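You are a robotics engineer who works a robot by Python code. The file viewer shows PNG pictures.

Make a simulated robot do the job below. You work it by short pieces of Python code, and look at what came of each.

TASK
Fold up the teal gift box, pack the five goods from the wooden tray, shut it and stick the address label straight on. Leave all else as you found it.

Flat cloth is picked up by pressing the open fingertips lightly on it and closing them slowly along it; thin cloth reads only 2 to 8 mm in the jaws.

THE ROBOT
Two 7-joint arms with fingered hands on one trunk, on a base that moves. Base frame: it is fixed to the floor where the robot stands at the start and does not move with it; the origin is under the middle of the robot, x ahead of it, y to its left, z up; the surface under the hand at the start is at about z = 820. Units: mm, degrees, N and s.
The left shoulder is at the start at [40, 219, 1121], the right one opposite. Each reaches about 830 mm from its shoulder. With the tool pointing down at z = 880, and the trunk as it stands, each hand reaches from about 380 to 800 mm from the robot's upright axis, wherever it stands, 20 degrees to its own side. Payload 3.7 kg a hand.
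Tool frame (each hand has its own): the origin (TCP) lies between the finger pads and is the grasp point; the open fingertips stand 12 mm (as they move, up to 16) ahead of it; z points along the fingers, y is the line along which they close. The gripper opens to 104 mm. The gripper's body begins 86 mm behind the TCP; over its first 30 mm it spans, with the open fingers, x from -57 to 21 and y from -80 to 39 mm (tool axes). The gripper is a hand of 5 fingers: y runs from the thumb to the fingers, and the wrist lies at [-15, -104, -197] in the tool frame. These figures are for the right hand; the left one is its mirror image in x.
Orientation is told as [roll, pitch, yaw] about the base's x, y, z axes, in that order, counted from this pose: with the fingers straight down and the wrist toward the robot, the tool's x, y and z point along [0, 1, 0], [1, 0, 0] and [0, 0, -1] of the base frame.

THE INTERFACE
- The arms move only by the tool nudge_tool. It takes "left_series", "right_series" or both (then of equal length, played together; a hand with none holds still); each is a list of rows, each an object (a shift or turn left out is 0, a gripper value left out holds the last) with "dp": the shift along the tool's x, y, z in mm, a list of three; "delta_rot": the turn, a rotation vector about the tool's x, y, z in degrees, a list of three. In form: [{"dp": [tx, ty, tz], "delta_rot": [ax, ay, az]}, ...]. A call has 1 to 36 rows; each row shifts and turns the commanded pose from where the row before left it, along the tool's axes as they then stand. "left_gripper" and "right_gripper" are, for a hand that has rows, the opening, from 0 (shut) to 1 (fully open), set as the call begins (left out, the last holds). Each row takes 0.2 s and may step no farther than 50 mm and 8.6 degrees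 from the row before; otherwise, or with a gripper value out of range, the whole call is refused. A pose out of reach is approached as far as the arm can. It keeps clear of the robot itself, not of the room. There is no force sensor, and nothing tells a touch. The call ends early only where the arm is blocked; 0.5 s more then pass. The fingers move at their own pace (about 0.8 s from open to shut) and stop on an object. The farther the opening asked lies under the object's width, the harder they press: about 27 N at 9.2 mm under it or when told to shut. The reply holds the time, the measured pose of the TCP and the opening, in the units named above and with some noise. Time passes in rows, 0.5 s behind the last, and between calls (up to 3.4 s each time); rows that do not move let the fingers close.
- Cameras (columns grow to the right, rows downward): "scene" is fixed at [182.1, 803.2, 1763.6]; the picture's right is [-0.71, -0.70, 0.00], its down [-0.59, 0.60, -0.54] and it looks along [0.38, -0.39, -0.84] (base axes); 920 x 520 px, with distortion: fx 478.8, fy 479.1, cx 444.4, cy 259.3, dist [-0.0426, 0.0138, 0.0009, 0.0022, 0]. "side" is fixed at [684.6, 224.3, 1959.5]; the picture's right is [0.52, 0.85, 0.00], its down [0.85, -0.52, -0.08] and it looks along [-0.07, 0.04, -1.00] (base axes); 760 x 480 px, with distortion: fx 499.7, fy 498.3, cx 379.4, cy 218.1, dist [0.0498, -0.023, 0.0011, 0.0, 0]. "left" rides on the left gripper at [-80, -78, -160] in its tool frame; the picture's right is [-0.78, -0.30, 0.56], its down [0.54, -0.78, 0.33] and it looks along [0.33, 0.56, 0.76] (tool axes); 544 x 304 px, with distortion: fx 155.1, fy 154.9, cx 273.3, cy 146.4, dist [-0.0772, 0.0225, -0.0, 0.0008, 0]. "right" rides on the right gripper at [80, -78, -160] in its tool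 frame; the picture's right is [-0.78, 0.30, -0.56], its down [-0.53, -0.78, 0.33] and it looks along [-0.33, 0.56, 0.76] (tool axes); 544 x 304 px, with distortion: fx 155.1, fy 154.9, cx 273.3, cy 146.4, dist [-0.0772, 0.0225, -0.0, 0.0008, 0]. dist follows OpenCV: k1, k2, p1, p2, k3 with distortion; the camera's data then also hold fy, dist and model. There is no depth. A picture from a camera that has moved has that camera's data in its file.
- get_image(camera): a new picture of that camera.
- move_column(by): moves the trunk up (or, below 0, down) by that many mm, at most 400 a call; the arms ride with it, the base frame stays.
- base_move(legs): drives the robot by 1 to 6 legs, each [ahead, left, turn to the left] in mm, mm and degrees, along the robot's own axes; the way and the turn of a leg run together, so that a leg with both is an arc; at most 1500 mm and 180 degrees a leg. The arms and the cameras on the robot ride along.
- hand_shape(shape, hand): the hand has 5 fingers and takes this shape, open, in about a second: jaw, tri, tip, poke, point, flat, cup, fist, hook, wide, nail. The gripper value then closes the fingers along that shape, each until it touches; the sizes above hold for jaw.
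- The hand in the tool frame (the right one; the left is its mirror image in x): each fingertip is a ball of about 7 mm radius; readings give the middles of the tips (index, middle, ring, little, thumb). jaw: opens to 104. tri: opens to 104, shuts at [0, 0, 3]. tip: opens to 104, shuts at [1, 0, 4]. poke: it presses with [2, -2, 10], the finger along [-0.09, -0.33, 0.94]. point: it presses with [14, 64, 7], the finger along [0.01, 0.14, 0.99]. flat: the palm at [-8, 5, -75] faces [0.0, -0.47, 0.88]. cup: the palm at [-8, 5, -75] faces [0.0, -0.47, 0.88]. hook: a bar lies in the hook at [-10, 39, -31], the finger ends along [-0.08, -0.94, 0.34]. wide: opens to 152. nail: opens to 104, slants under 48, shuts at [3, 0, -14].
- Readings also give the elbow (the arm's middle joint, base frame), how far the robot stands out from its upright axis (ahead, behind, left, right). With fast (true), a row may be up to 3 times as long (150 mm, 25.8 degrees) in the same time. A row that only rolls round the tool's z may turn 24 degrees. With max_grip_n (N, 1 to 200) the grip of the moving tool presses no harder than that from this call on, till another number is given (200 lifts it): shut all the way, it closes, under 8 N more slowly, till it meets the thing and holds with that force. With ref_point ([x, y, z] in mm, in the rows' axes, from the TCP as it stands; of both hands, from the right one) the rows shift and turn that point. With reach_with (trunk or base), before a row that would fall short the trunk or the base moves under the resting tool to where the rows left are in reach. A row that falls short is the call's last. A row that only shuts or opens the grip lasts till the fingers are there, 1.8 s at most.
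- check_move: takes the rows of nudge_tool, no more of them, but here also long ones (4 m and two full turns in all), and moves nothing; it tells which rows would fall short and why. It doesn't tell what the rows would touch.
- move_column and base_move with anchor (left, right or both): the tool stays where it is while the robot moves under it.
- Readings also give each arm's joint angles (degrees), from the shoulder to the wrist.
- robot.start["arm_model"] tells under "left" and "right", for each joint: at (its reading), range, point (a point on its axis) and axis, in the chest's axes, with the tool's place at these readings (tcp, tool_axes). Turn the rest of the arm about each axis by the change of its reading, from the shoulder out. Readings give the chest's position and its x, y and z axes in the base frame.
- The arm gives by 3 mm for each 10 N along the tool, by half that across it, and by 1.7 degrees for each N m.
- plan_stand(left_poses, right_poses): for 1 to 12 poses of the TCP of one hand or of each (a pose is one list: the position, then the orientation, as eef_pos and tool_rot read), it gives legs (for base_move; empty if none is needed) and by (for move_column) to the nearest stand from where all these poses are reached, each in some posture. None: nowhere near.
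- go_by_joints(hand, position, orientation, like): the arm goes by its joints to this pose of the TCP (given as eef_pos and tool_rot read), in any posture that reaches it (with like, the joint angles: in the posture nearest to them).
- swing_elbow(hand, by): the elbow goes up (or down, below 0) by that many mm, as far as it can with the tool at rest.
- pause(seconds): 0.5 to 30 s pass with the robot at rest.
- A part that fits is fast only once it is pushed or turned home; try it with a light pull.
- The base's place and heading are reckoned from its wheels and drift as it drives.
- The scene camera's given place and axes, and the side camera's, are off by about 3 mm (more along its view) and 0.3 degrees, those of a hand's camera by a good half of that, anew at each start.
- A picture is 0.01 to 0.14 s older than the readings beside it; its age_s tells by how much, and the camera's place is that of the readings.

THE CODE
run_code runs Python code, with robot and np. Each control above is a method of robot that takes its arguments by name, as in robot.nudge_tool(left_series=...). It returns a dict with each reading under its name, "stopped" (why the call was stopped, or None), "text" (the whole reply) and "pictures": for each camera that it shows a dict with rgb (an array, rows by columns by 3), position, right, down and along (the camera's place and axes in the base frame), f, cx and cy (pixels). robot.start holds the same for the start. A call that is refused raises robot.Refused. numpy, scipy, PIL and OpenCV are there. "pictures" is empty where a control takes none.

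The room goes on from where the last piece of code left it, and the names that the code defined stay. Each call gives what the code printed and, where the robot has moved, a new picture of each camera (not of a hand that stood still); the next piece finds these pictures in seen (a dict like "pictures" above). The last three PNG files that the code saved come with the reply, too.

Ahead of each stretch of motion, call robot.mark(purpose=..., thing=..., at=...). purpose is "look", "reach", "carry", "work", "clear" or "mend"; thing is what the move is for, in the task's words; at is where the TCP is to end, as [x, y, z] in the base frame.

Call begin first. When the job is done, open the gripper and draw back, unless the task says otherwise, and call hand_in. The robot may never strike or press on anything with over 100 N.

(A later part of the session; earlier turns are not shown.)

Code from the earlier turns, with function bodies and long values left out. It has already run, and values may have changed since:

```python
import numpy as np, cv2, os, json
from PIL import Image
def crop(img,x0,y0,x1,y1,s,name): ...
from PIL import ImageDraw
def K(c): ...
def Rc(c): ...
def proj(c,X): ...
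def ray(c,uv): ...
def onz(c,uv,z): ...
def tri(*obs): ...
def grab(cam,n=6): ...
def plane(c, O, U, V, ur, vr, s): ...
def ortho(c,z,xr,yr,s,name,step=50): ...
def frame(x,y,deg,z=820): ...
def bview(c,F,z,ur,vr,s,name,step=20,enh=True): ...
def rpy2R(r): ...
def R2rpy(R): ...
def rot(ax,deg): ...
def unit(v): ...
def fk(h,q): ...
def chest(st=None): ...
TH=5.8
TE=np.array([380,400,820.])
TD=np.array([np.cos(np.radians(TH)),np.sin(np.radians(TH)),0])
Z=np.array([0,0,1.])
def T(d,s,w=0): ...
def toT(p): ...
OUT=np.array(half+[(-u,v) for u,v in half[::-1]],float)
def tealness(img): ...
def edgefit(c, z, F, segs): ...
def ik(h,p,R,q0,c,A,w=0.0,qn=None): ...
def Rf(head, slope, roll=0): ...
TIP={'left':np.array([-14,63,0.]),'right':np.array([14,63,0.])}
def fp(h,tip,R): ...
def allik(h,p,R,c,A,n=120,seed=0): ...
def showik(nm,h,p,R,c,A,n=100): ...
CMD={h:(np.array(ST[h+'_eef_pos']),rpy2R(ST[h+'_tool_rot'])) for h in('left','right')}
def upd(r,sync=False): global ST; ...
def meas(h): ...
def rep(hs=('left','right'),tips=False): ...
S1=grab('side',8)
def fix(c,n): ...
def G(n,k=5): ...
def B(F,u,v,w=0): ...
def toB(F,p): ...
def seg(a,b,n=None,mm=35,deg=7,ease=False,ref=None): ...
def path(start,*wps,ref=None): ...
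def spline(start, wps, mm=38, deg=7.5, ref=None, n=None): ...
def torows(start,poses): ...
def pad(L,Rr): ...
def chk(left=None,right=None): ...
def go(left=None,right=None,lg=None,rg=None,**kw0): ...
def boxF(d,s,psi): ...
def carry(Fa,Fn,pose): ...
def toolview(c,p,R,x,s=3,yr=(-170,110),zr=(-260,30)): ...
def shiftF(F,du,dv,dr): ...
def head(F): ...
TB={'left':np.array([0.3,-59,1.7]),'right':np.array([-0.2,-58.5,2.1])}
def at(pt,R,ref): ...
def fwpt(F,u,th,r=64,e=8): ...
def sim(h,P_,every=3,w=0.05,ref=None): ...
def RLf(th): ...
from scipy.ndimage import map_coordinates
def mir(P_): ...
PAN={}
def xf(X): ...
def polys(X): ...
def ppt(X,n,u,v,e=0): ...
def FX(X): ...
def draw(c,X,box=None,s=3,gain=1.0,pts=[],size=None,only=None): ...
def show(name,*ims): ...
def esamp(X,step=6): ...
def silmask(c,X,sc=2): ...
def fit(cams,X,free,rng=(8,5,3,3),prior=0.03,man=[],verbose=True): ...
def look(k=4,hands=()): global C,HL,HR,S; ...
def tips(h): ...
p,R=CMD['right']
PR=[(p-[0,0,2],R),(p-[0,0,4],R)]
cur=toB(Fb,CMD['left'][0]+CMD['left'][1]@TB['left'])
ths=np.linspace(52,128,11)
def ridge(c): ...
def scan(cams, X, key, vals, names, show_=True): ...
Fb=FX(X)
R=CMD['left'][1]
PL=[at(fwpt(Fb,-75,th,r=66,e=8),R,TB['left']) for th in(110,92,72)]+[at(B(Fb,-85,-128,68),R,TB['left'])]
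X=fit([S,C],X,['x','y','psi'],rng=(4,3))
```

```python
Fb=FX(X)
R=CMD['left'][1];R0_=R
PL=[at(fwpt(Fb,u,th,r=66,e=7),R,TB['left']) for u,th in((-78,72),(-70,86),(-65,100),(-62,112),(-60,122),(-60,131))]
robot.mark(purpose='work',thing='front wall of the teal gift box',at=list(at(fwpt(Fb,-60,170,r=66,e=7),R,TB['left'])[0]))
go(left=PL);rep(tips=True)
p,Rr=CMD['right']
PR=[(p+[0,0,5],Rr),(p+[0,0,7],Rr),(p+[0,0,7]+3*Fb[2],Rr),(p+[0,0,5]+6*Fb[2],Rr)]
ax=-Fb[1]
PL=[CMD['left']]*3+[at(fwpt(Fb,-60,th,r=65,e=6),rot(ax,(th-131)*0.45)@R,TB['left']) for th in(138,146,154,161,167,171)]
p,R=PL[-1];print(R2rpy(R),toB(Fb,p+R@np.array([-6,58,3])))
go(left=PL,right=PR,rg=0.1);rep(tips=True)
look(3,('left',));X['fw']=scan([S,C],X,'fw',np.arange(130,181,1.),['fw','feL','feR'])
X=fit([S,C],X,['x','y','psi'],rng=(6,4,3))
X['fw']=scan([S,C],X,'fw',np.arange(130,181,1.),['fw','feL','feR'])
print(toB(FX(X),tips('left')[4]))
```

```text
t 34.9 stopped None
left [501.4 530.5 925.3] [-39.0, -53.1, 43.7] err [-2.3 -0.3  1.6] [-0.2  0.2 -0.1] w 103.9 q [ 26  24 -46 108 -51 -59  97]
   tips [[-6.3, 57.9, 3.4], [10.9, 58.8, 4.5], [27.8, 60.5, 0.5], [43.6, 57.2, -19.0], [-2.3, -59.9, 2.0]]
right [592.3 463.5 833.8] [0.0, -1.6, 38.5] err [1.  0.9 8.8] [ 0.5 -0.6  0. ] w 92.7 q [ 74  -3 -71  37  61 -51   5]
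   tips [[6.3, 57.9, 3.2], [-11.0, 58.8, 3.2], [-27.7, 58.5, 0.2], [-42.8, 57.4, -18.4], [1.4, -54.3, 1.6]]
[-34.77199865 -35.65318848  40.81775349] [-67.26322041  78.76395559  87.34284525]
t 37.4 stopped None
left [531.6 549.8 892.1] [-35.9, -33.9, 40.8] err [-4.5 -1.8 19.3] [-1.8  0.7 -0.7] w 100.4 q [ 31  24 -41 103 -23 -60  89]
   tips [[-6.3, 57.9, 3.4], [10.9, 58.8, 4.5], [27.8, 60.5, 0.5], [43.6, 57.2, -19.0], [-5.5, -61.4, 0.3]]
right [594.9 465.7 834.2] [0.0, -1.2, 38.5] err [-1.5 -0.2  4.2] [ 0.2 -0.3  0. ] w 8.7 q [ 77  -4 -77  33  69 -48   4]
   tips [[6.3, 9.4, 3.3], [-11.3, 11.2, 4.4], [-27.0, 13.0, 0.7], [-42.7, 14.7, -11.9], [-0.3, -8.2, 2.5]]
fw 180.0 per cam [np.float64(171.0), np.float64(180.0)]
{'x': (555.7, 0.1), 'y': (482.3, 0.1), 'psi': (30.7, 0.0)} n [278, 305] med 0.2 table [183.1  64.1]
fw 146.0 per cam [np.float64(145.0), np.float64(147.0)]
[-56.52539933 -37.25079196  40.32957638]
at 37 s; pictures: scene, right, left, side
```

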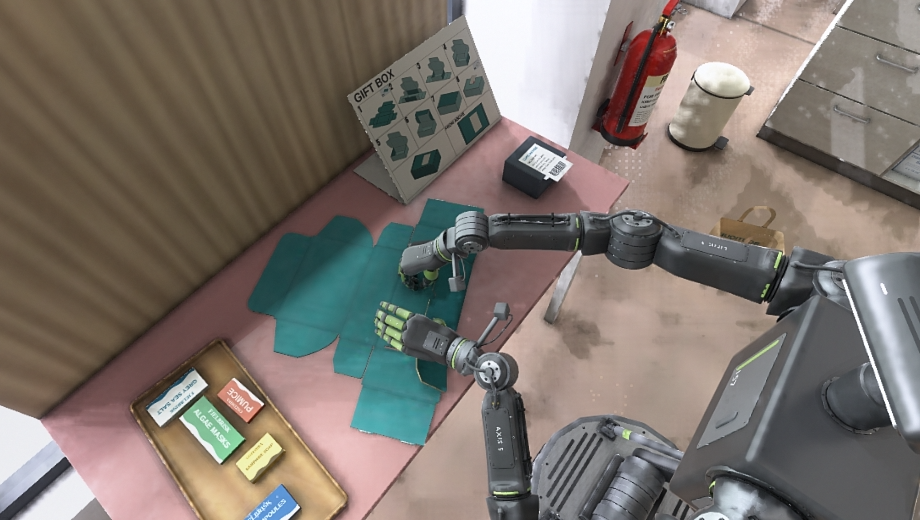

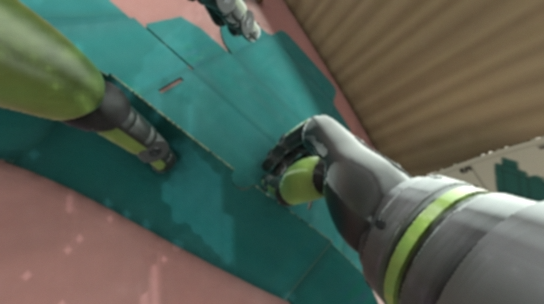

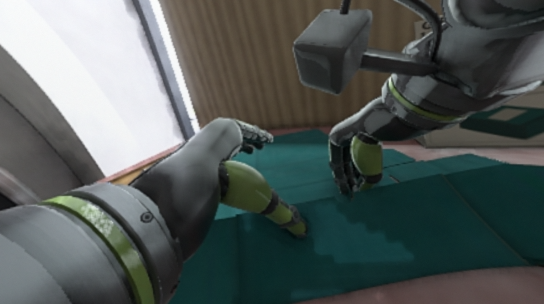

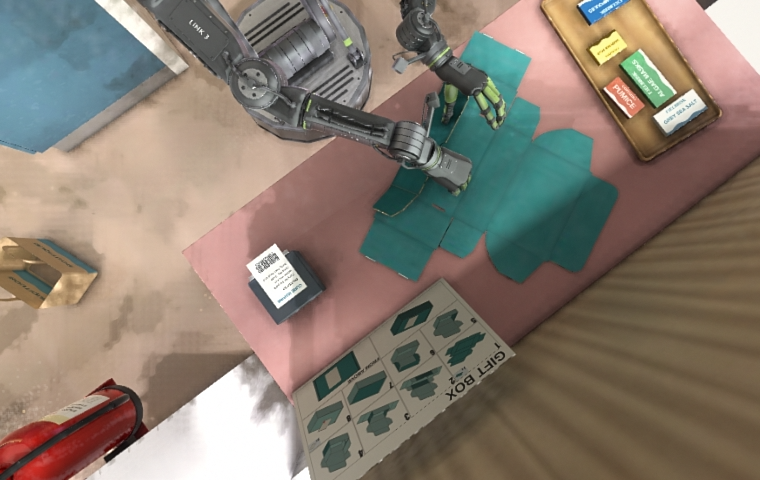

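```python
Fb=FX(X)
R=CMD['left'][1]
PL=spline(CMD['left'],[at(fwpt(Fb,-60,140,r=60,e=8),R,TB['left']),at(fwpt(Fb,-62,115,r=66,e=9),R,TB['left']),at(fwpt(Fb,-70,88,r=74,e=12),R,TB['left']),at(B(Fb,-85,-122,92),R,TB['left'])],mm=25,ref=TB['left'])
robot.mark(purpose='clear',thing='front wall of the teal gift box',at=list(PL[-1][0]))
go(left=PL);rep()
look(3,('left','right'))
X['fw']=80
X=fit([S,C],X,['x','y','psi'],rng=(4,3))
X['fw']=scan([S,C,HL,HR],X,'fw',np.arange(50,120,1.),['fw','feL','feR'])
show('a.png',draw(HL,X,box=[150,100,544,304],s=2.,gain=1.5,only=['fw','feL','feR']),draw(HR,X,box=[0,60,380,304],s=2.,gain=1.5,only=['fw','feL','feR']))
```

```text
t 39.2 stopped None
left [442.3 525.8 949.1] [-34.7, -35.8, 41.0] err [-0.2  1.3  1.4] [ 0.1 -0.1  0.2] w 98.4 q [ 27  26 -43 127 -26 -80  82]
right [597.8 467.9 835.8] [0.2, -1.1, 38.5] err [1.4 2.  5.8] [ 0.3 -0.1  0.1] w 10.7 q [ 77  -4 -77  33  69 -49   4]
{'x': (555.5, 0.1), 'y': (482.3, 0.1), 'psi': (30.6, 0.0)} n [262, 256] med 0.22 table [182.9  64.1]
fw 74.0 per cam [np.float64(90.0), np.float64(118.0), np.float64(74.0), np.float64(109.0)]
at 39 s; pictures: scene, left, side, a.png
```

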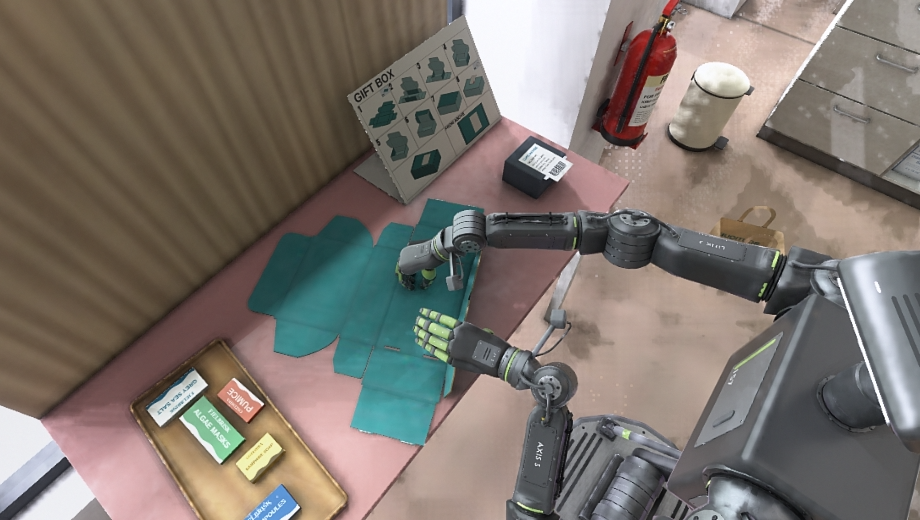

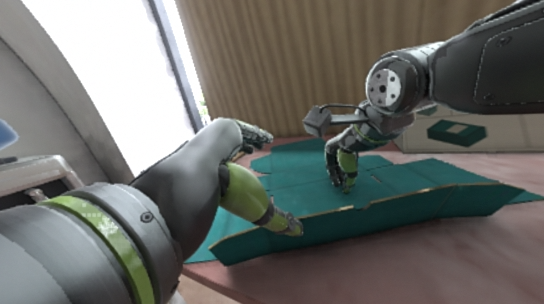

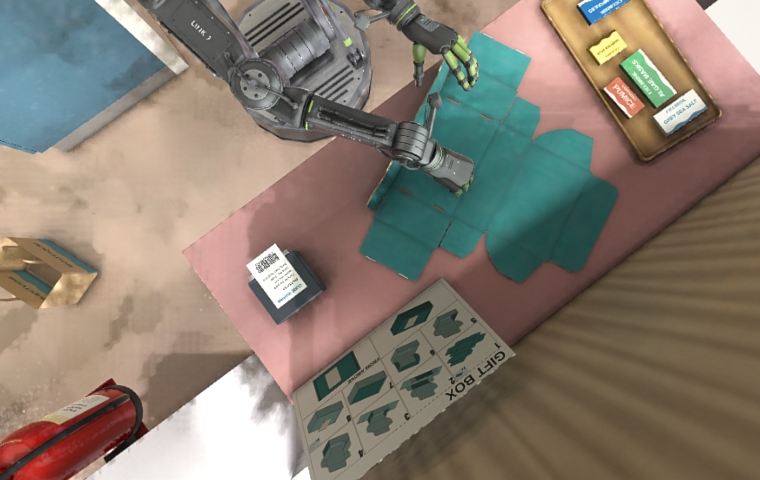

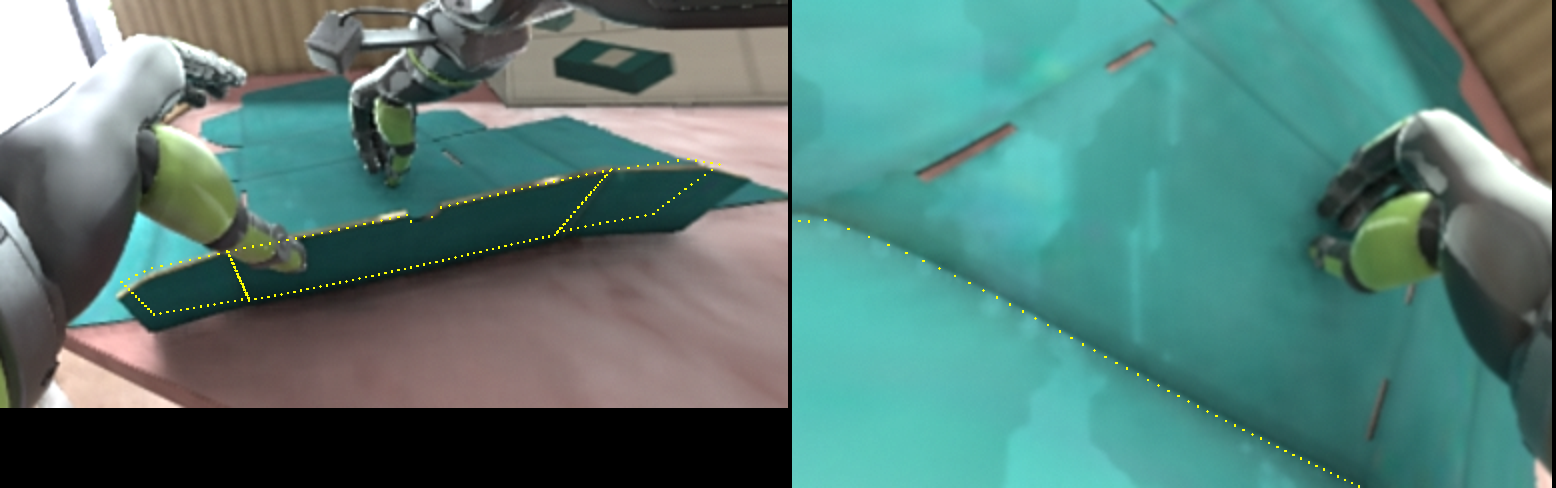

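```python
X=fit([S,C,HL],X,['feL','feR'],rng=(8,5,3))
Fb=FX(X);print('shoulders',[np.round(toT(chest()[1]@np.array([38,y,0])+chest()[0])) for y in(219,-219)])
F1=boxF(90,-25,90)
def bwpt(F,u,th,r=62,e=8):
    a=np.radians(th);return B(F,u,78+r*np.cos(a)+e*np.sin(a),1+r*np.sin(a)-e*np.cos(a))
Rp=rpy2R([0,-16,head(Fb)]);pp=ppt(X,'fw',8,-78-52)
up=-Rp[:,2]
PR=spline(CMD['right'],[(B(Fb,35,15,60),rpy2R([0,-4,36])),(B(Fb,15,-70,102),rpy2R([0,-13,32])),(pp+48*up,Rp)])
PR+=path(PR[-1],(pp,Rp,dict(n=3,ease=True)))
RL0=Rf(TH-12,-10,-15)
PL=spline(CMD['left'],[fp('left',T(0,170,125),Rf(TH+5,8,-15)),fp('left',T(-50,160,40),Rf(TH-6,-5,-15)),fp('left',T(-48,135,-48),RL0)],ref=TIP['left'])
def Rbw(th):
    a=np.clip(th/138,0,1);return Rf(TH-12-10*np.sin(np.pi*min(a*1.2,1)*0.7),-10+32*a**1.3,-15+55*a)
PL2=[fp('left',bwpt(F1,-107,th),Rbw(th)) for th in np.linspace(-10,138,16)]
sim('left',PL+PL2,3,ref=TIP['left'])
PD=[carry(Fb,boxF(183+(90-183)*(1-(1-t)**2),64+(-25-64)*(1-(1-t)**2),24.8+(90-24.8)*t),PR[-1]) for t in np.linspace(0,1,13)[1:]]
r=chk(left=PL+PL2,right=PR+PD)
```

```text
{'feL': (0.7, 0.5), 'feR': (-1.2, 0.6)} n [292, 270, 121] med 0.22 table [182.9  64.1]
shoulders [array([-417.,  215.,  300.]), array([-417., -223.,  300.])]
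0 [ 21  31 -44 132 -31 -78  83] 0.0 elbow [-302.  363.   45.] pt [ 85. 148. 166.]
3 [ -2  44 -49 135 -66 -68  99] 0.0 elbow [-410.  422.   61.] pt [ -9. 170. 117.]
6 [  -6   44  -57  108 -103  -66  140] 0.0 elbow [-431.  420.   60.] pt [-50. 156.  21.]
9 [   4   34  -64   90 -110  -67  151] 0.0 elbow [-387.  378.   30.] pt [-17. 113. -18.]
12 [   6   43  -65  101 -105  -61  141] 0.0 elbow [-383.  416.   59.] pt [-17. 114.  14.]
15 [  7  51 -63 114 -96 -50 123] 0.0 elbow [-380.  449.   91.] pt [-17. 100.  43.]
18 [  9  54 -60 124 -76 -41  95] 0.0 elbow [-374.  460.  105.] pt [-17.  73.  60.]
21 [ 17  52 -65 132 -49 -45  60] 0.0 elbow [-346.  453.  104.] pt [-17.  41.  62.]
24 [ 29  48 -71 135 -26 -54  35] 0.0 elbow [-301.  437.  107.] pt [-17.  12.  48.]
every row is in reach
left fingertips at the last pose, as now bent (base frame): [[365.0, 420.0, 870.0], [373.0, 431.0, 880.0], [378.0, 442.0, 893.0], [368.0, 452.0, 913.0], [305.0, 510.0, 820.0]]
right fingertips at the last pose, as now bent (base frame): [[482.0, 305.0, 872.0], [499.0, 308.0, 871.0], [515.0, 308.0, 875.0], [531.0, 308.0, 887.0], [491.0, 281.0, 865.0]]
at 39 s; pictures: scene, side
```

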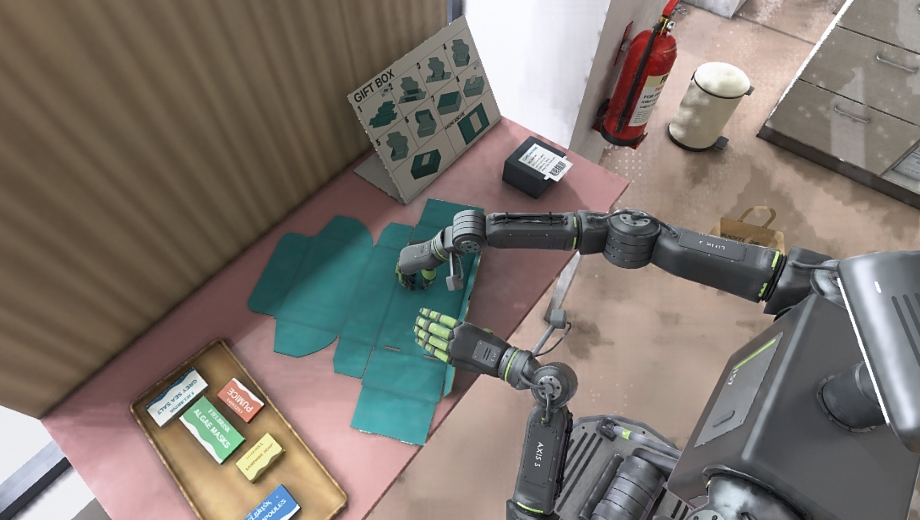

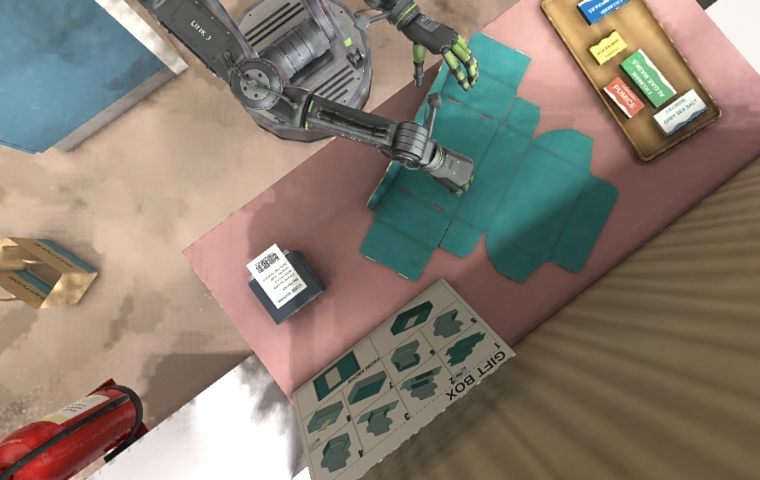

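```python
def caps(a,b,r0,r1=None,nm=''):
    a=np.array(a,float);b=np.array(b,float);r1=r0 if r1 is None else r1;n=max(2,int(np.linalg.norm(b-a)/(0.7*min(r0,r1)))+1)
    return [(*(a+(b-a)*t),r0+(r1-r0)*t,nm) for t in np.linspace(0,1,n)]
def handmodel(h,shape='jaw',g=1.0):
    S_=[];mix=lambda a,b:np.array(a,float)*(1-g)+np.array(b,float)*g
    for x in(9,-15,-42):S_+=caps((x*0.7-4,-40,-117),(x,32,-76),16,13,'palm')
    S_+=caps((-15,-58,-135),(-15,-72,-153),35,36,'flange')+[(-15,-104,-197,54,'wrist'),(80,-78,-160,24,'cam')]+caps((20,-72,-153),(70,-78,-160),8,8,'cam')
    if shape=='jaw':
        ex=4*np.sin(np.pi*g)
        for nm,x0,x1,dz in(('index',9,6,0),('middle',-10,-11,1),('ring',-28,-28,-3),('little',-46,-43,-19)):
            m=(x0,36,-74+dz*.3);pip=mix((x0,42,-32+dz*.5),(x0,62,-38+dz*.5));tip=mix((x1,7.5,3.5+dz),(x1,59,3.5+dz))+[0,0,ex]
            S_+=caps(m,pip,10,9,nm)+caps(pip,tip,9,7,nm)[:-1]+[(*tip,7,nm+'tip')]
        th=mix((4,-18,-62),(4,-24,-62));mc=mix((2,-22,-36),(2,-45,-42));ip=mix((0,-17,-14),(0,-57,-20));tip=mix((0,-8,3),(0,-59,2))+[0,0,ex]
        S_+=caps((2,-25,-85),th,17,19,'thenar')+caps(th,mc,17,11,'thenar')+caps(mc,ip,10,9,'thumb')+caps(ip,tip,9,7,'thumb')[:-1]+[(*tip,7,'thumbtip')]
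    else: S_+=HSH[shape]
    A=np.array([s[:4] for s in S_],float)
    if h=='left':A[:,0]*=-1
    return A,np.array([s[4] for s in S_])
HSH={}
def pdist(Pts,X):
    M=xf(X);out={}
    for n in PAN:
        R,t=M[n];q=(Pts-t)@R;Q=np.array(PAN[n][3],float);a=Q;b=np.roll(Q,-1,0);ab=b-a
        tt=np.clip((((q[:,None,:2]-a)*ab).sum(2))/(ab*ab).sum(1),0,1);d2=np.linalg.norm(q[:,None,:2]-a-tt[...,None]*ab,axis=2).min(1)
        y=q[:,1:2];x=q[:,0:1];cr=((a[:,1]>y)!=(b[:,1]>y))&(x<ab[:,0]*(y-a[:,1])/(ab[:,1]+1e-12)+a[:,0]);d2[cr.sum(1)%2==1]=0
        out[n]=np.hypot(d2,q[:,2])-1
    tq=np.c_[(Pts-TE)@TD,Pts[:,2]-820];dd=np.maximum(-tq[:,0],0);dz=np.maximum(np.maximum(tq[:,1],-25-tq[:,1]),0);out['table']=np.hypot(dd,dz)
    return out
def clear(h,P_,Xs,shape='jaw',g=1.0,thr=6,other=None,every=1):
    for i,(p,R) in enumerate(P_):
        if i%every:continue
        A,nm=handmodel(h,shape,g[i] if hasattr(g,'__len__') else g);W=p+A[:,:3]@R.T;D=pdist(W,Xs[i] if isinstance(Xs,list) else Xs)
        if other:
            oP,osh,og=other;A2,nm2=handmodel('left' if h=='right' else 'right',osh,og);p2,R2=oP[min(i,len(oP)-1)];W2=p2+A2[:,:3]@R2.T
            D['HAND']=(np.linalg.norm(W[:,None]-W2,axis=2)-A2[:,3]).min(1)-14
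        o=[]
        for n,d in D.items():
            d=d-A[:,3];k=d.argmin()
            if d[k]<thr:o.append('%s-%s %.0f'%(nm[k],n,d[k]+(14 if n=='HAND' else 0)))
        if o:print(h[0],i,'; '.join(o))
X.update(feL=-15,feR=-15)
clear('left',PL,X,other=(PR,'jaw',.45),thr=12);clear('right',PR,X,g=.45,thr=8)
print(len(PL),len(PR))
```

```text
r 3 thumbtip-fw 3
9 8
at 39 s; pictures: none, as the robot has not moved
```

```python
PR=spline(CMD['right'],[(B(Fb,35,15,66),rpy2R([0,-4,36])),(B(Fb,18,-55,112),rpy2R([0,-12,32])),(pp+54*up,Rp)])
PR+=path(PR[-1],(pp,Rp,dict(n=3,ease=True)))
clear('right',PR,X,g=.45,thr=8)
robot.mark(purpose='reach',thing='front wall of the teal gift box',at=list(pp))
go(left=PL,right=PR,rg=0.45)
go(right=[CMD['right']],rg=0,max_grip_n=25);rep(tips=True)
```

```text
t 44.0 stopped None
left [300.9 531.4 709.4] [-42.4, -67.9, 31.3] err [ 0.2  1.  -0.6] [ 0.1  0.2 -0.1] w 98.5 q [   2   36  -67   85 -112  -73  156]
   tips [[-6.3, 57.9, 3.4], [10.9, 58.8, 4.5], [27.8, 60.5, 0.5], [43.6, 57.2, -19.0], [-0.6, -60.0, 1.2]]
right [479.2 429.  871. ] [0.2, -15.8, 30.6] err [-0.8  0.5 -0. ] [0.1 0.3 0. ] w 0.0 q [ 73  24 -85  99  30 -59  62]
   tips [[8.0, 3.2, 4.3], [-11.7, 3.6, 3.3], [-27.6, 3.4, 0.5], [-42.9, 2.8, -12.1], [1.6, -9.8, 2.5]]
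at 44 s; pictures: scene, right, left, side
```

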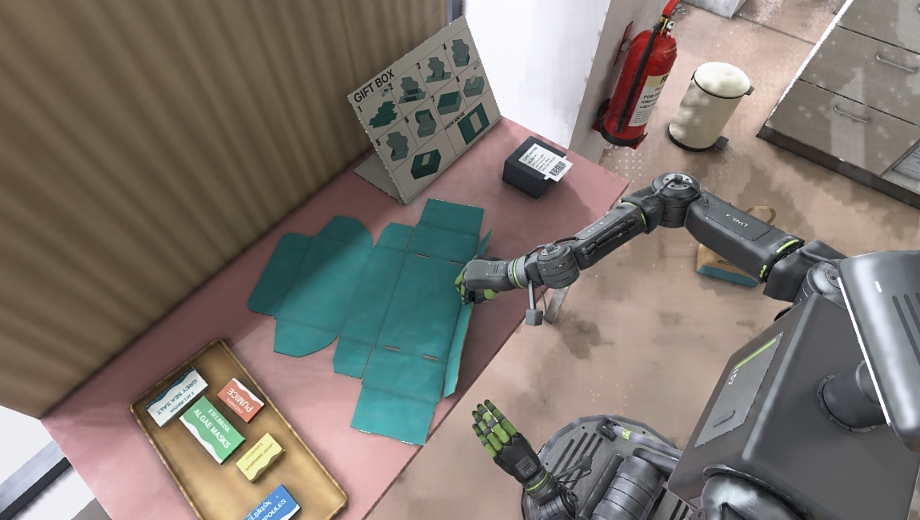

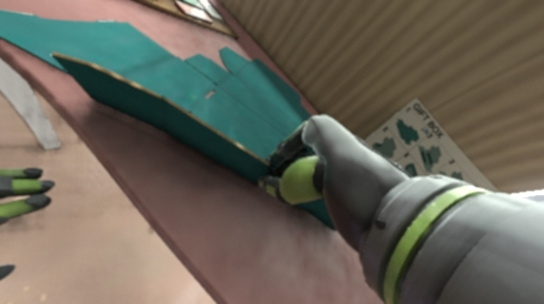

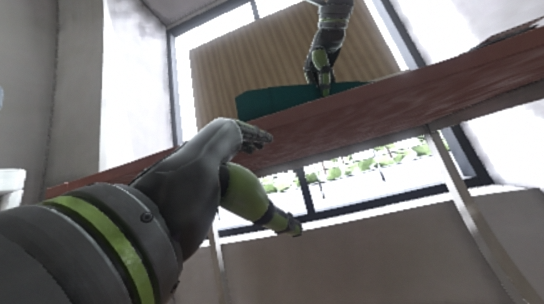

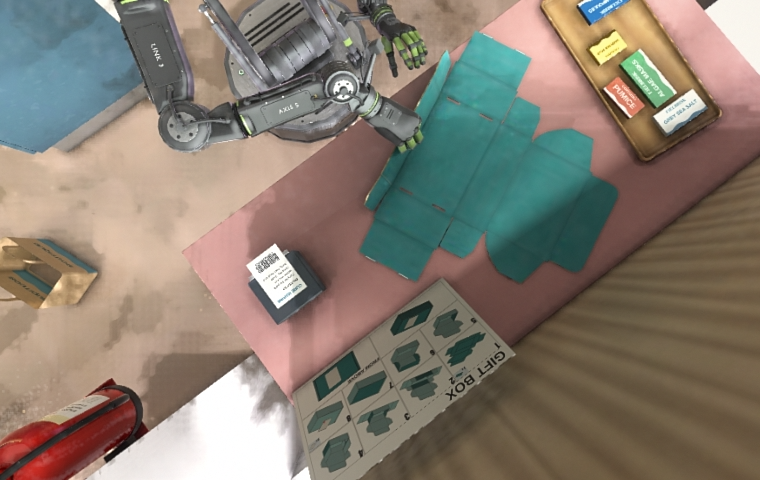

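```python
look(3);X=fit([S,C],X,['x','y','psi'],rng=(4,3));Fb=FX(X)
d0,s0,_=toT(Fb[0]);psi0=X['psi']-TH
N=16;PD=[]
for i in range(1,N+1):
    t=i/N;a=1-(1-t)**2.2;a=a*min(1,0.55+0.15*i);b=0.5*t+0.5*t*t*(3-2*t)
    Fn=boxF(d0+(88-d0)*a,s0+(-25-s0)*a,psi0+(90-psi0)*b);PD.append(carry(Fb,Fn,CMD['right']))
    W=np.array([B(Fn,u,v) for u,v in OUT if v>-81]);Wt=np.array([toT(w) for w in W])
    if i%2==0:print(i,'tray gap',round(846-W[W[:,0]>360,1].max()),'card gap',round(411-Wt[Wt[:,1]<-100,0].max()))
robot.mark(purpose='carry',thing='teal gift box',at=list(PD[-1][0]))
upd(robot.hand_shape(shape='point',hand='left'))
go(right=PD);rep(tips=True)
look(3,('right',));X.update(x=Fn[0][0],y=Fn[0][1],psi=head(Fn))
X=fit([S,C],X,['x','y','psi'],rng=(14,10,6,4,3))
```

```text
{'x': (555.8, 0.1), 'y': (482.4, 0.1), 'psi': (30.6, 0.0)} n [290, 265] med 0.22 table [183.2  64.3]
2 tray gap 66 card gap 37
4 tray gap 68 card gap 34
6 tray gap 56 card gap 24
8 tray gap 50 card gap 16
10 tray gap 50 card gap 69
12 tray gap 58 card gap 50
14 tray gap 69 card gap 37
16 tray gap 64 card gap 110
t 50.0 stopped None
left [300.8 530.4 709.8] [-42.4, -68.0, 31.3] err [ 0.1  0.  -0.2] [ 0.2  0.1 -0.1] w 0.1 q [   2   36  -67   85 -112  -73  156]
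   tips [[-14.3, 62.6, 0.3], [10.0, -6.6, -57.4], [24.8, -9.1, -61.6], [37.0, -10.2, -66.5], [-17.9, 30.6, -26.9]]
right [487.6 292.4 872.2] [-0.1, -15.9, 95.6] err [ 0.4 -0.2  1.2] [-0.1 -0.1 -0.2] w 0.0 q [ 75  36 -80  65 130 -65 -75]
   tips [[6.8, 5.4, 4.9], [-10.9, 1.7, 3.3], [-26.5, -1.7, -0.6], [-41.2, 0.0, -12.9], [2.1, -7.6, 2.0]]
{'x': (497.8, 0.4), 'y': (383.8, 0.4), 'psi': (100.0, 0.1)} n [20, 34] med 0.66 table [115.6 -28. ]
at 50 s; pictures: scene, right, left, side
```

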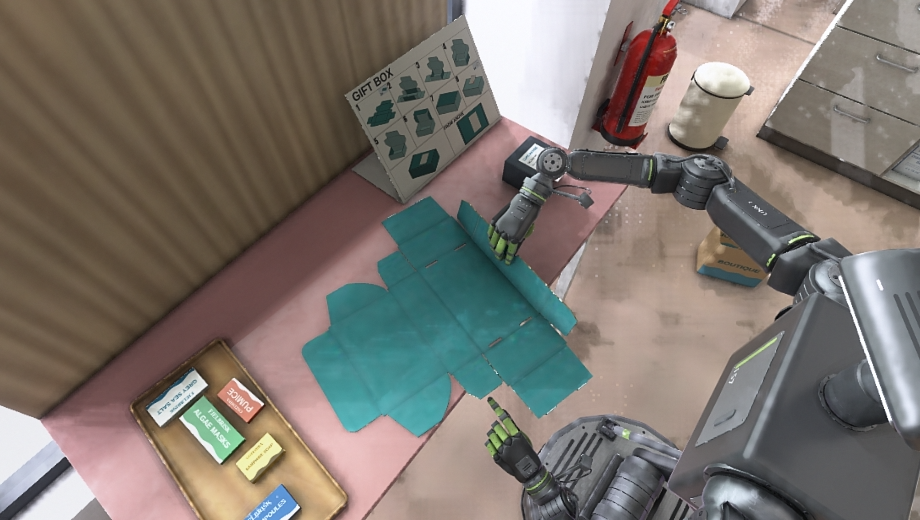

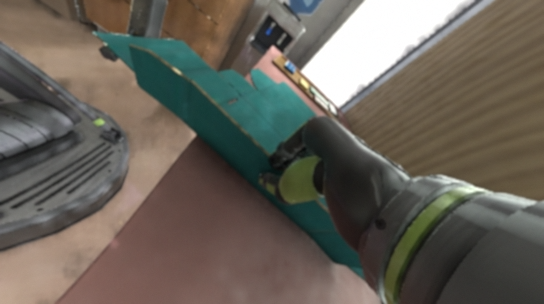

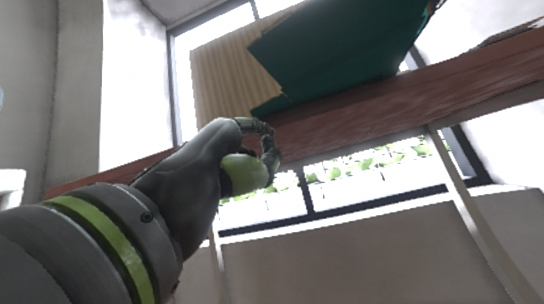

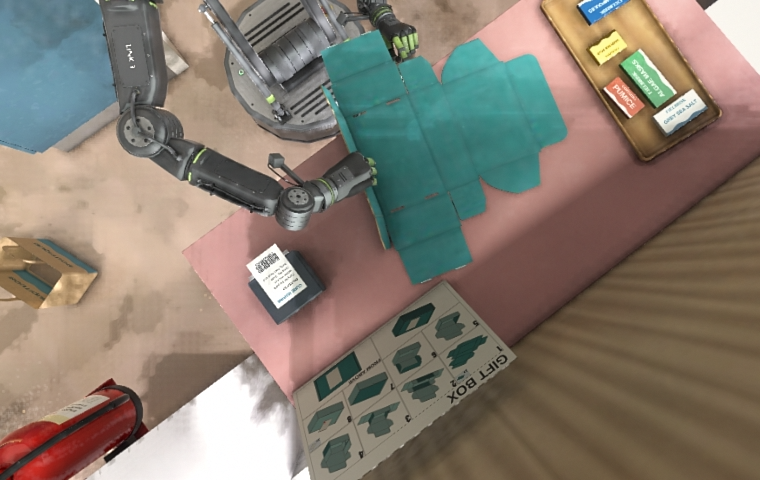

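```python
def coarse(cams,X,rx=30,rp=25):
    best=None;Ms=[(tealness(c['rgb'])>0.06) for c in cams];X=dict(X)
    def score(Y):
        s=0
        for c,M in zip(cams,Ms):
            m=silmask(c,Y,1)>0;s+=(m&M).sum()-0.7*(m&~M).sum()
        return s
    from scipy.optimize import minimize
    f=lambda x:-score({**X,'x':x[0],'y':x[1],'psi':x[2]});x0=np.array([X['x'],X['y'],X['psi']])
    r=minimize(f,x0,method='Nelder-Mead',options=dict(initial_simplex=np.vstack([x0,x0+np.diag([rx,rx,-rp])]),maxfev=70))
    X.update(x=r.x[0],y=r.x[1],psi=r.x[2]);return X
X.update(x=Fn[0][0],y=Fn[0][1],psi=head(Fn)-12)
X=coarse([S,C],X,20,10);X=fit([S,C],X,['x','y','psi'],rng=(8,5,3,3))
X=fit([S,C,HR],X,['x','y','psi','fw','feL','feR','tu','tv','z'],rng=(5,3,3))
print('card corner before/after',onz(fix(S1,'side'),(443,278),820),onz(S,(447,281),820))
a=np.hstack([S1['rgb'][250:480,280:530],S['rgb'][250:480,280:530]])
show('a.png',draw(S,X,size=500),np.array(Image.fromarray(a).resize((1087,500),Image.BICUBIC)))
```

```text
{'x': (496.6, 0.1), 'y': (381.2, 0.1), 'psi': (79.9, 0.0)} n [227, 281] med 0.26 table [114.1 -30.5]
{'x': (496.4, 0.1), 'y': (380.8, 0.1), 'psi': (79.9, 0.0), 'fw': (77.3, 0.1), 'feL': (-6.6, 0.3), 'feR': (-6.6, 0.2), 'tu': (0.1, 0.0), 'tv': (-0.0, 0.0), 'z': (-0.3, 0.1)} n [244, 304, 209] med 0.2 table [113.8 -30.9]
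card corner before/after [794.83243353 324.84935489 820.        ] [805.2546076  328.92570221 820.        ]
at 50 s; pictures: a.png
```

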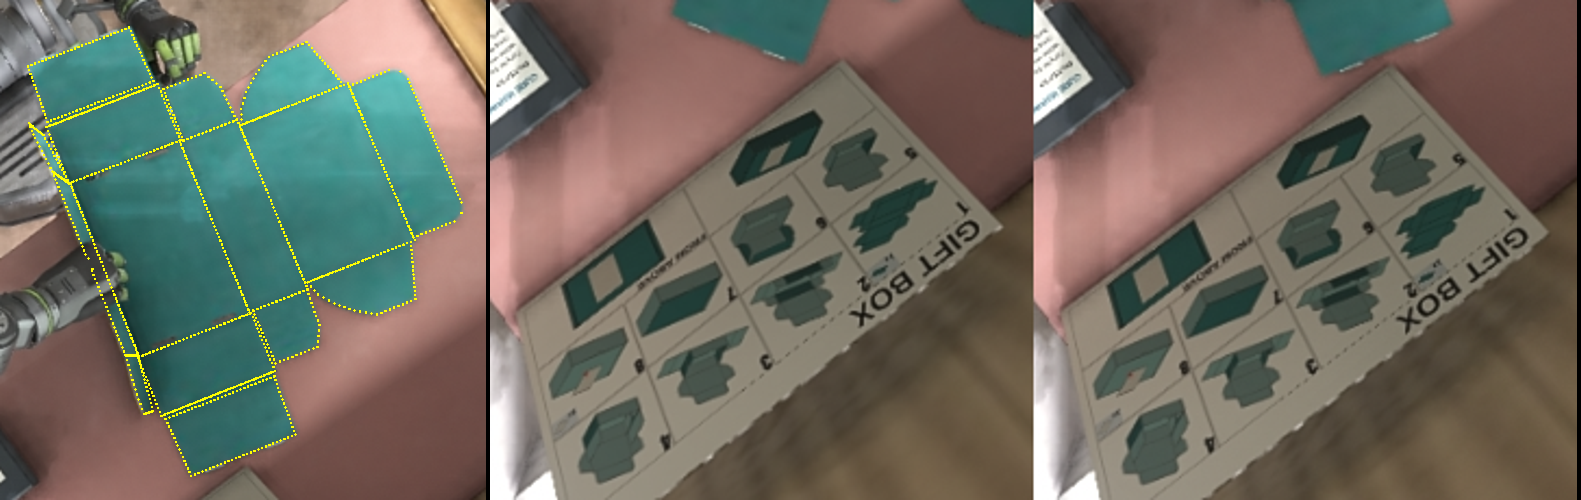

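```python
p,R=CMD['right']
PD=path((p,R),(p-4*TD,rot(Z,18)@R,dict(n=5,ease=True)))
robot.mark(purpose='carry',thing='teal gift box',at=list(PD[-1][0]))
go(right=PD);rep(['right'])
look(3,('right','left'));Fn=boxF(86,-28,89);X.update(x=Fn[0][0],y=Fn[0][1],psi=head(Fn))
X=coarse([S,C],X,10,5);X=fit([S,C],X,['x','y','psi'],rng=(6,4,3))
X=fit([S,C,HR],X,['x','y','psi','fw','feL','feR'],rng=(4,3))
HSH['point']=caps((9,36,-74),(12,55,-35),10,9,'index')+caps((12,55,-35),(14,62.6,0.3),9,7,'index')[:-1]+[(14.3,62.6,0.3,7,'indextip')]
for x0,x1,tp in((-10,-10,(-10,-6.6,-57.4)),(-28,-27,(-24.8,-9.1,-61.6)),(-46,-42,(-37,-10.2,-66.5))):
    pip=(x1,24,-31+(x0+10)*.25);dip=(x1,0,-37+(x0+10)*.25);HSH['point']+=caps((x0,36,-74),pip,10,10,'fist')+caps(pip,dip,10,8,'fist')+caps(dip,tp,8,7,'fist')
HSH['point']+=caps((4,-25,-85),(10,-12,-60),17,19,'thenar')+caps((10,-12,-60),(14,-6,-34),17,11,'thenar')+caps((14,-6,-34),(17,12,-22),10,9,'thumb')+caps((17,12,-22),(17.9,30.6,-26.9),9,7,'thumb')
def drawhand(c,h,shape,g,box,s,gain=1.4):
    x0,y0,x1,y1=box;p,R=meas(h);A,nm=handmodel(h,shape,g);W=p+A[:,:3]@R.T
    im=Image.fromarray(np.clip(c['rgb'][y0:y1,x0:x1]*float(gain),0,255).astype(np.uint8)).resize((int((x1-x0)*s),int((y1-y0)*s)),Image.BICUBIC);d=ImageDraw.Draw(im)
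    for w,r,n in list(zip(W,A[:,3],nm))[::2]:
        if n in('palm',):continue
        u,v=proj(c,w);dz=(w-c['position'])@c['along']
        if dz<30:continue
        rr=r*c['f']/dz*s;px,py=(u-x0+.5)*s,(v-y0+.5)*s;d.ellipse([px-rr,py-rr,px+rr,py+rr],outline='red')
    return np.array(im)
show('a.png',drawhand(HL,'left','point',1,[170,90,330,220],4))
```

```text
t 51.4 stopped None
right [482.9 293.1 871.1] [0.2, -16.4, 113.4] err [-0.3  0.9  0.1] [ 0.3  0.3 -0.3] w 0.0 q [ 77  25 -78  46 131 -86 -92]
{'x': (464.4, 0.1), 'y': (379.8, 0.1), 'psi': (98.4, 0.0)} n [222, 283] med 0.29 table [ 81.9 -28.6]
{'x': (464.0, 0.1), 'y': (380.9, 0.1), 'psi': (98.4, 0.0), 'fw': (75.0, 0.1), 'feL': (-5.6, 0.3), 'feR': (-5.4, 0.3)} n [225, 299, 183] med 0.32 table [ 81.6 -27.4]
at 51 s; pictures: scene, right, side, a.png
```

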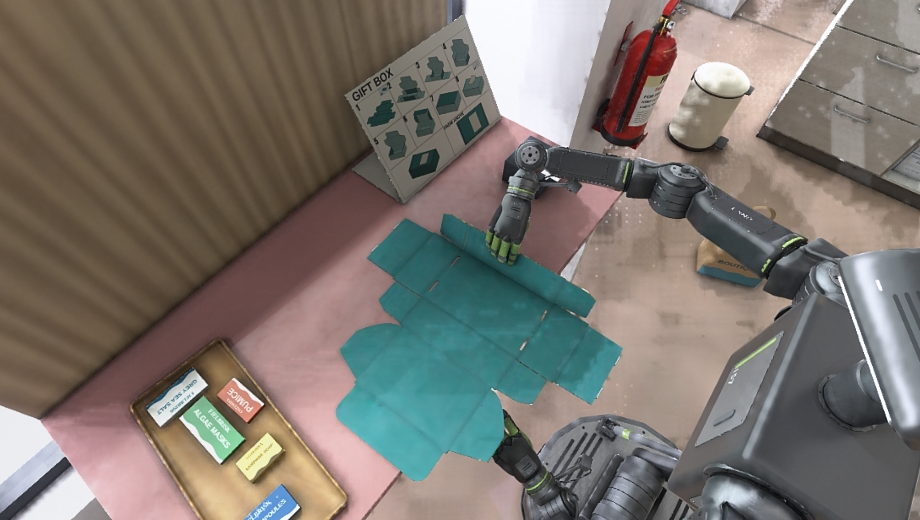

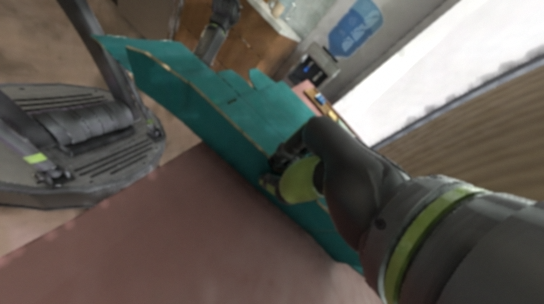

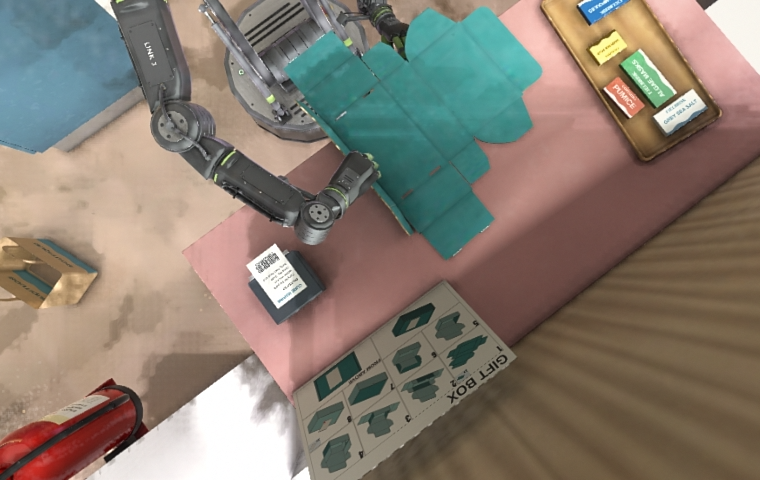

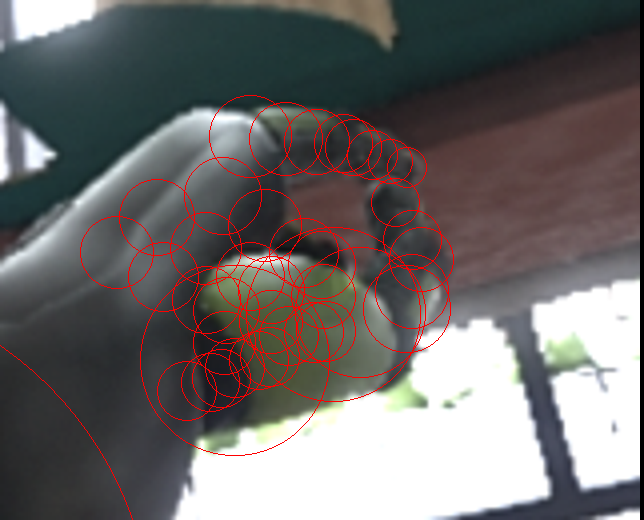

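```python
Fb=FX(X);hb=head(Fb)
p,R=CMD['right']
Rh=rpy2R([0,2,hb]);ph=B(Fb,-32,-32,5)
PR=[(p,R)]+spline((p,R),[(p-R[:,2]*52,rot(Z,-6)@R),(B(Fb,-12,-62,112),rpy2R([0,-6,hb+3])),(B(Fb,-30,-26,80),Rh),(B(Fb,-32,-30,28),Rh)])
clear('right',PR,X,g=.3,thr=8)
PRb=path(PR[-1],(ph+[0,0,12],Rh,dict(n=2)),(ph,Rh,dict(n=2)))
def Rbw(th):
    a=np.clip(th/135,0,1);return Rf(hb-90-12-20*min(1,a*1.3),-10+34*a**1.4,-15+52*a)
ths=np.linspace(-8,138,19)
def bwr(th): return 66-6*np.clip((th-60)/70,0,1)
PL2=[fp('left',bwpt(Fb,-99+6*np.clip(th/90,0,1),th,r=bwr(th),e=7),Rbw(th)) for th in ths]
PL=spline(CMD['left'],[fp('left',bwpt(Fb,-99,-22,r=66),Rbw(0))],ref=TIP['left'])
PR2=[(lambda a:at(B(Fb,-32,-32,-6),rpy2R([0,2-9*a,hb]),[0,0,11]))(np.clip((th-70)/50,0,1)) for th in ths]
Xs=[{**X,'bw':max(0,th)} for th in ths]
clear('left',PL,X,'point',thr=8);clear('left',PL2,Xs,'point',thr=3,other=(PR2,'jaw',0),every=2)
clear('right',[(p+[0,0,9],R) for p,R in PR2[10:]],Xs[10:],g=0,thr=0.5)
sim('left',PL2,6,ref=TIP['left'])
r=chk(left=PL+PL2,right=PR+PRb)
```

```text
l 2 index-bw -3; index-lid 3; index-beL -4
l 4 index-bw -1; index-lid 3; index-beL -2
l 6 indextip-bw -1; index-lid 3; index-beL 1
l 8 indextip-bw -1
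l 10 indextip-bw -1
l 12 indextip-bw -1
l 14 indextip-bw -1
l 16 indextip-bw -1
l 18 indextip-bw -1
r 7 little-lid -8
r 8 flange-lid -16; wrist-tf -41
0 [   4   33  -65   90 -108  -69  147] 0.0 elbow [-390.  372.   29.] pt [-24. 110. -15.]
6 [  7  48 -65 111 -97 -55 126] 0.0 elbow [-382.  436.   79.] pt [-21. 101.  39.]
12 [ 15  56 -63 126 -66 -36  87] 0.0 elbow [-357.  465.  119.] pt [-15.  54.  64.]
18 [ 41  54 -78 131 -20 -41  42] 0.0 elbow [-281.  456.  151.] pt [-13.   6.  46.]
every row is in reach
left fingertips at the last pose, as now bent (base frame): [[366.0, 405.0, 868.0], [308.0, 476.0, 888.0], [312.0, 487.0, 899.0], [315.0, 495.0, 908.0], [331.0, 428.0, 869.0]]
right fingertips at the last pose, as now bent (base frame): [[430.0, 347.0, 820.0], [448.0, 348.0, 821.0], [464.0, 346.0, 827.0], [479.0, 351.0, 838.0], [438.0, 335.0, 823.0]]
at 51 s; pictures: scene, side
```

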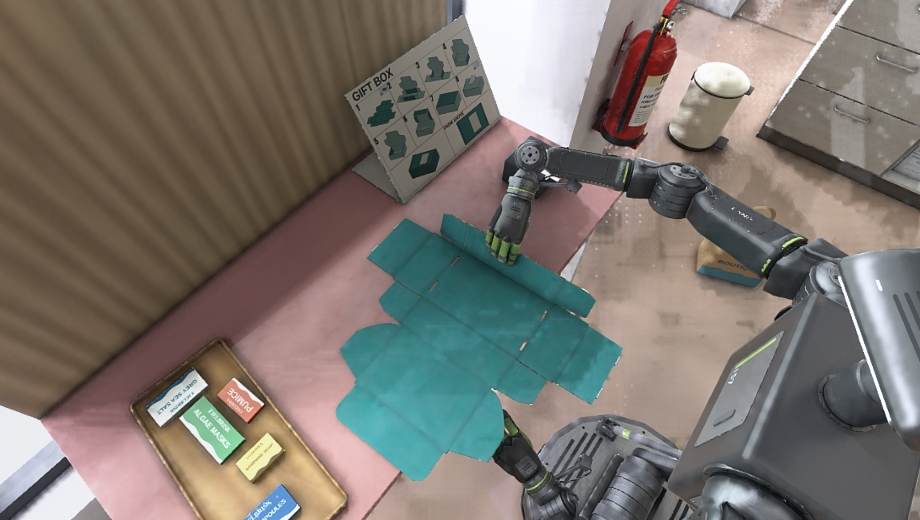

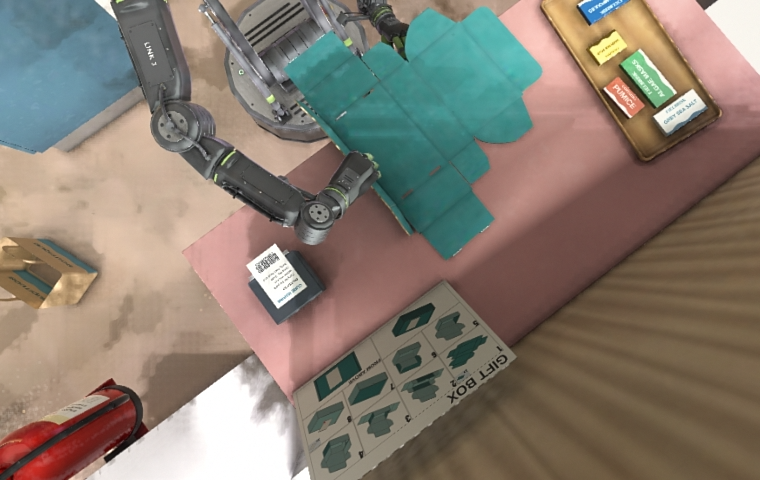

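```python
robot.mark(purpose='reach',thing='floor and back wall of the teal gift box',at=list(ph))
go(right=PR[:-2],rg=0.3)
go(right=PR[-2:]+PRb,left=[CMD['left']]*3+PL,rg=0.04);rep()
look(2);X=fit([S,C],X,['x','y','psi'],rng=(4,3));Fo=Fb;Fb=FX(X)
print('shift',np.round(toB(Fo,Fb[0]),1),head(Fb)-hb)
if np.linalg.norm(toB(Fo,Fb[0]))<5 and abs(head(Fb)-hb)<3:
    PL2=[carry(Fo,Fb,q) for q in PL2]
    robot.mark(purpose='work',thing='back wall of the teal gift box',at=list(PL2[-1][0]))
    go(left=PL2[:10]);rep(tips=True)
    look(2);X['bw']=58;X=fit([S,C],X,['x','y','psi','bw','lid','tu','z'],rng=(10,8,5,3))
```

```text
t 55.5 stopped None
left [327.4 501.8 728.2] [-42.5, -67.9, 34.3] err [-0.8  0.4  1.3] [0.1 0.2 0.2] w 0.1 q [   4   31  -66   87 -109  -70  148]
right [437.8 347.  835. ] [0.0, 1.7, 98.3] err [ 0.8  2.4 10. ] [ 0.3  0.  -0.1] w 4.7 q [ 82  29 -94  78 113 -57 -54]
{'x': (462.6, 0.1), 'y': (379.9, 0.1), 'psi': (99.2, 0.0)} n [217, 291] med 0.22 table [ 80.2 -28.4]
shift [-1.5 -0.9  0. ] 0.858935075034239
t 58.0 stopped None
left [326.9 508.3 826.6] [20.1, -59.5, -33.3] err [-1.1  2.2  0.9] [-0.  -0.1 -0.1] w 95.9 q [  6  52 -59 121 -86 -44 107]
   tips [[-14.3, 60.7, 0.3], [10.0, -6.6, -57.4], [24.8, -9.1, -61.6], [37.0, -10.2, -66.5], [-16.9, 30.0, -26.2]]
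right [438.3 347.1 836.9] [-0.1, 1.6, 98.2] err [ 1.3  2.5 11.9] [ 0.4 -0.  -0.2] w 4.6 q [ 83  29 -94  78 113 -57 -54]
   tips [[5.2, 3.5, 1.2], [-10.8, 6.6, 1.9], [-27.9, 10.2, 0.5], [-42.8, 11.9, -12.0], [0.4, -7.3, 1.9]]
{'x': (463.8, 0.1), 'y': (378.2, 0.1), 'psi': (99.0, 0.0), 'bw': (56.2, 0.2), 'lid': (-1.8, 0.3), 'tu': (4.0, 0.1), 'z': (4.5, 0.2)} n [189, 227] med 0.35 table [ 81.1 -30.2]
at 58 s; pictures: scene, right, left, side
```

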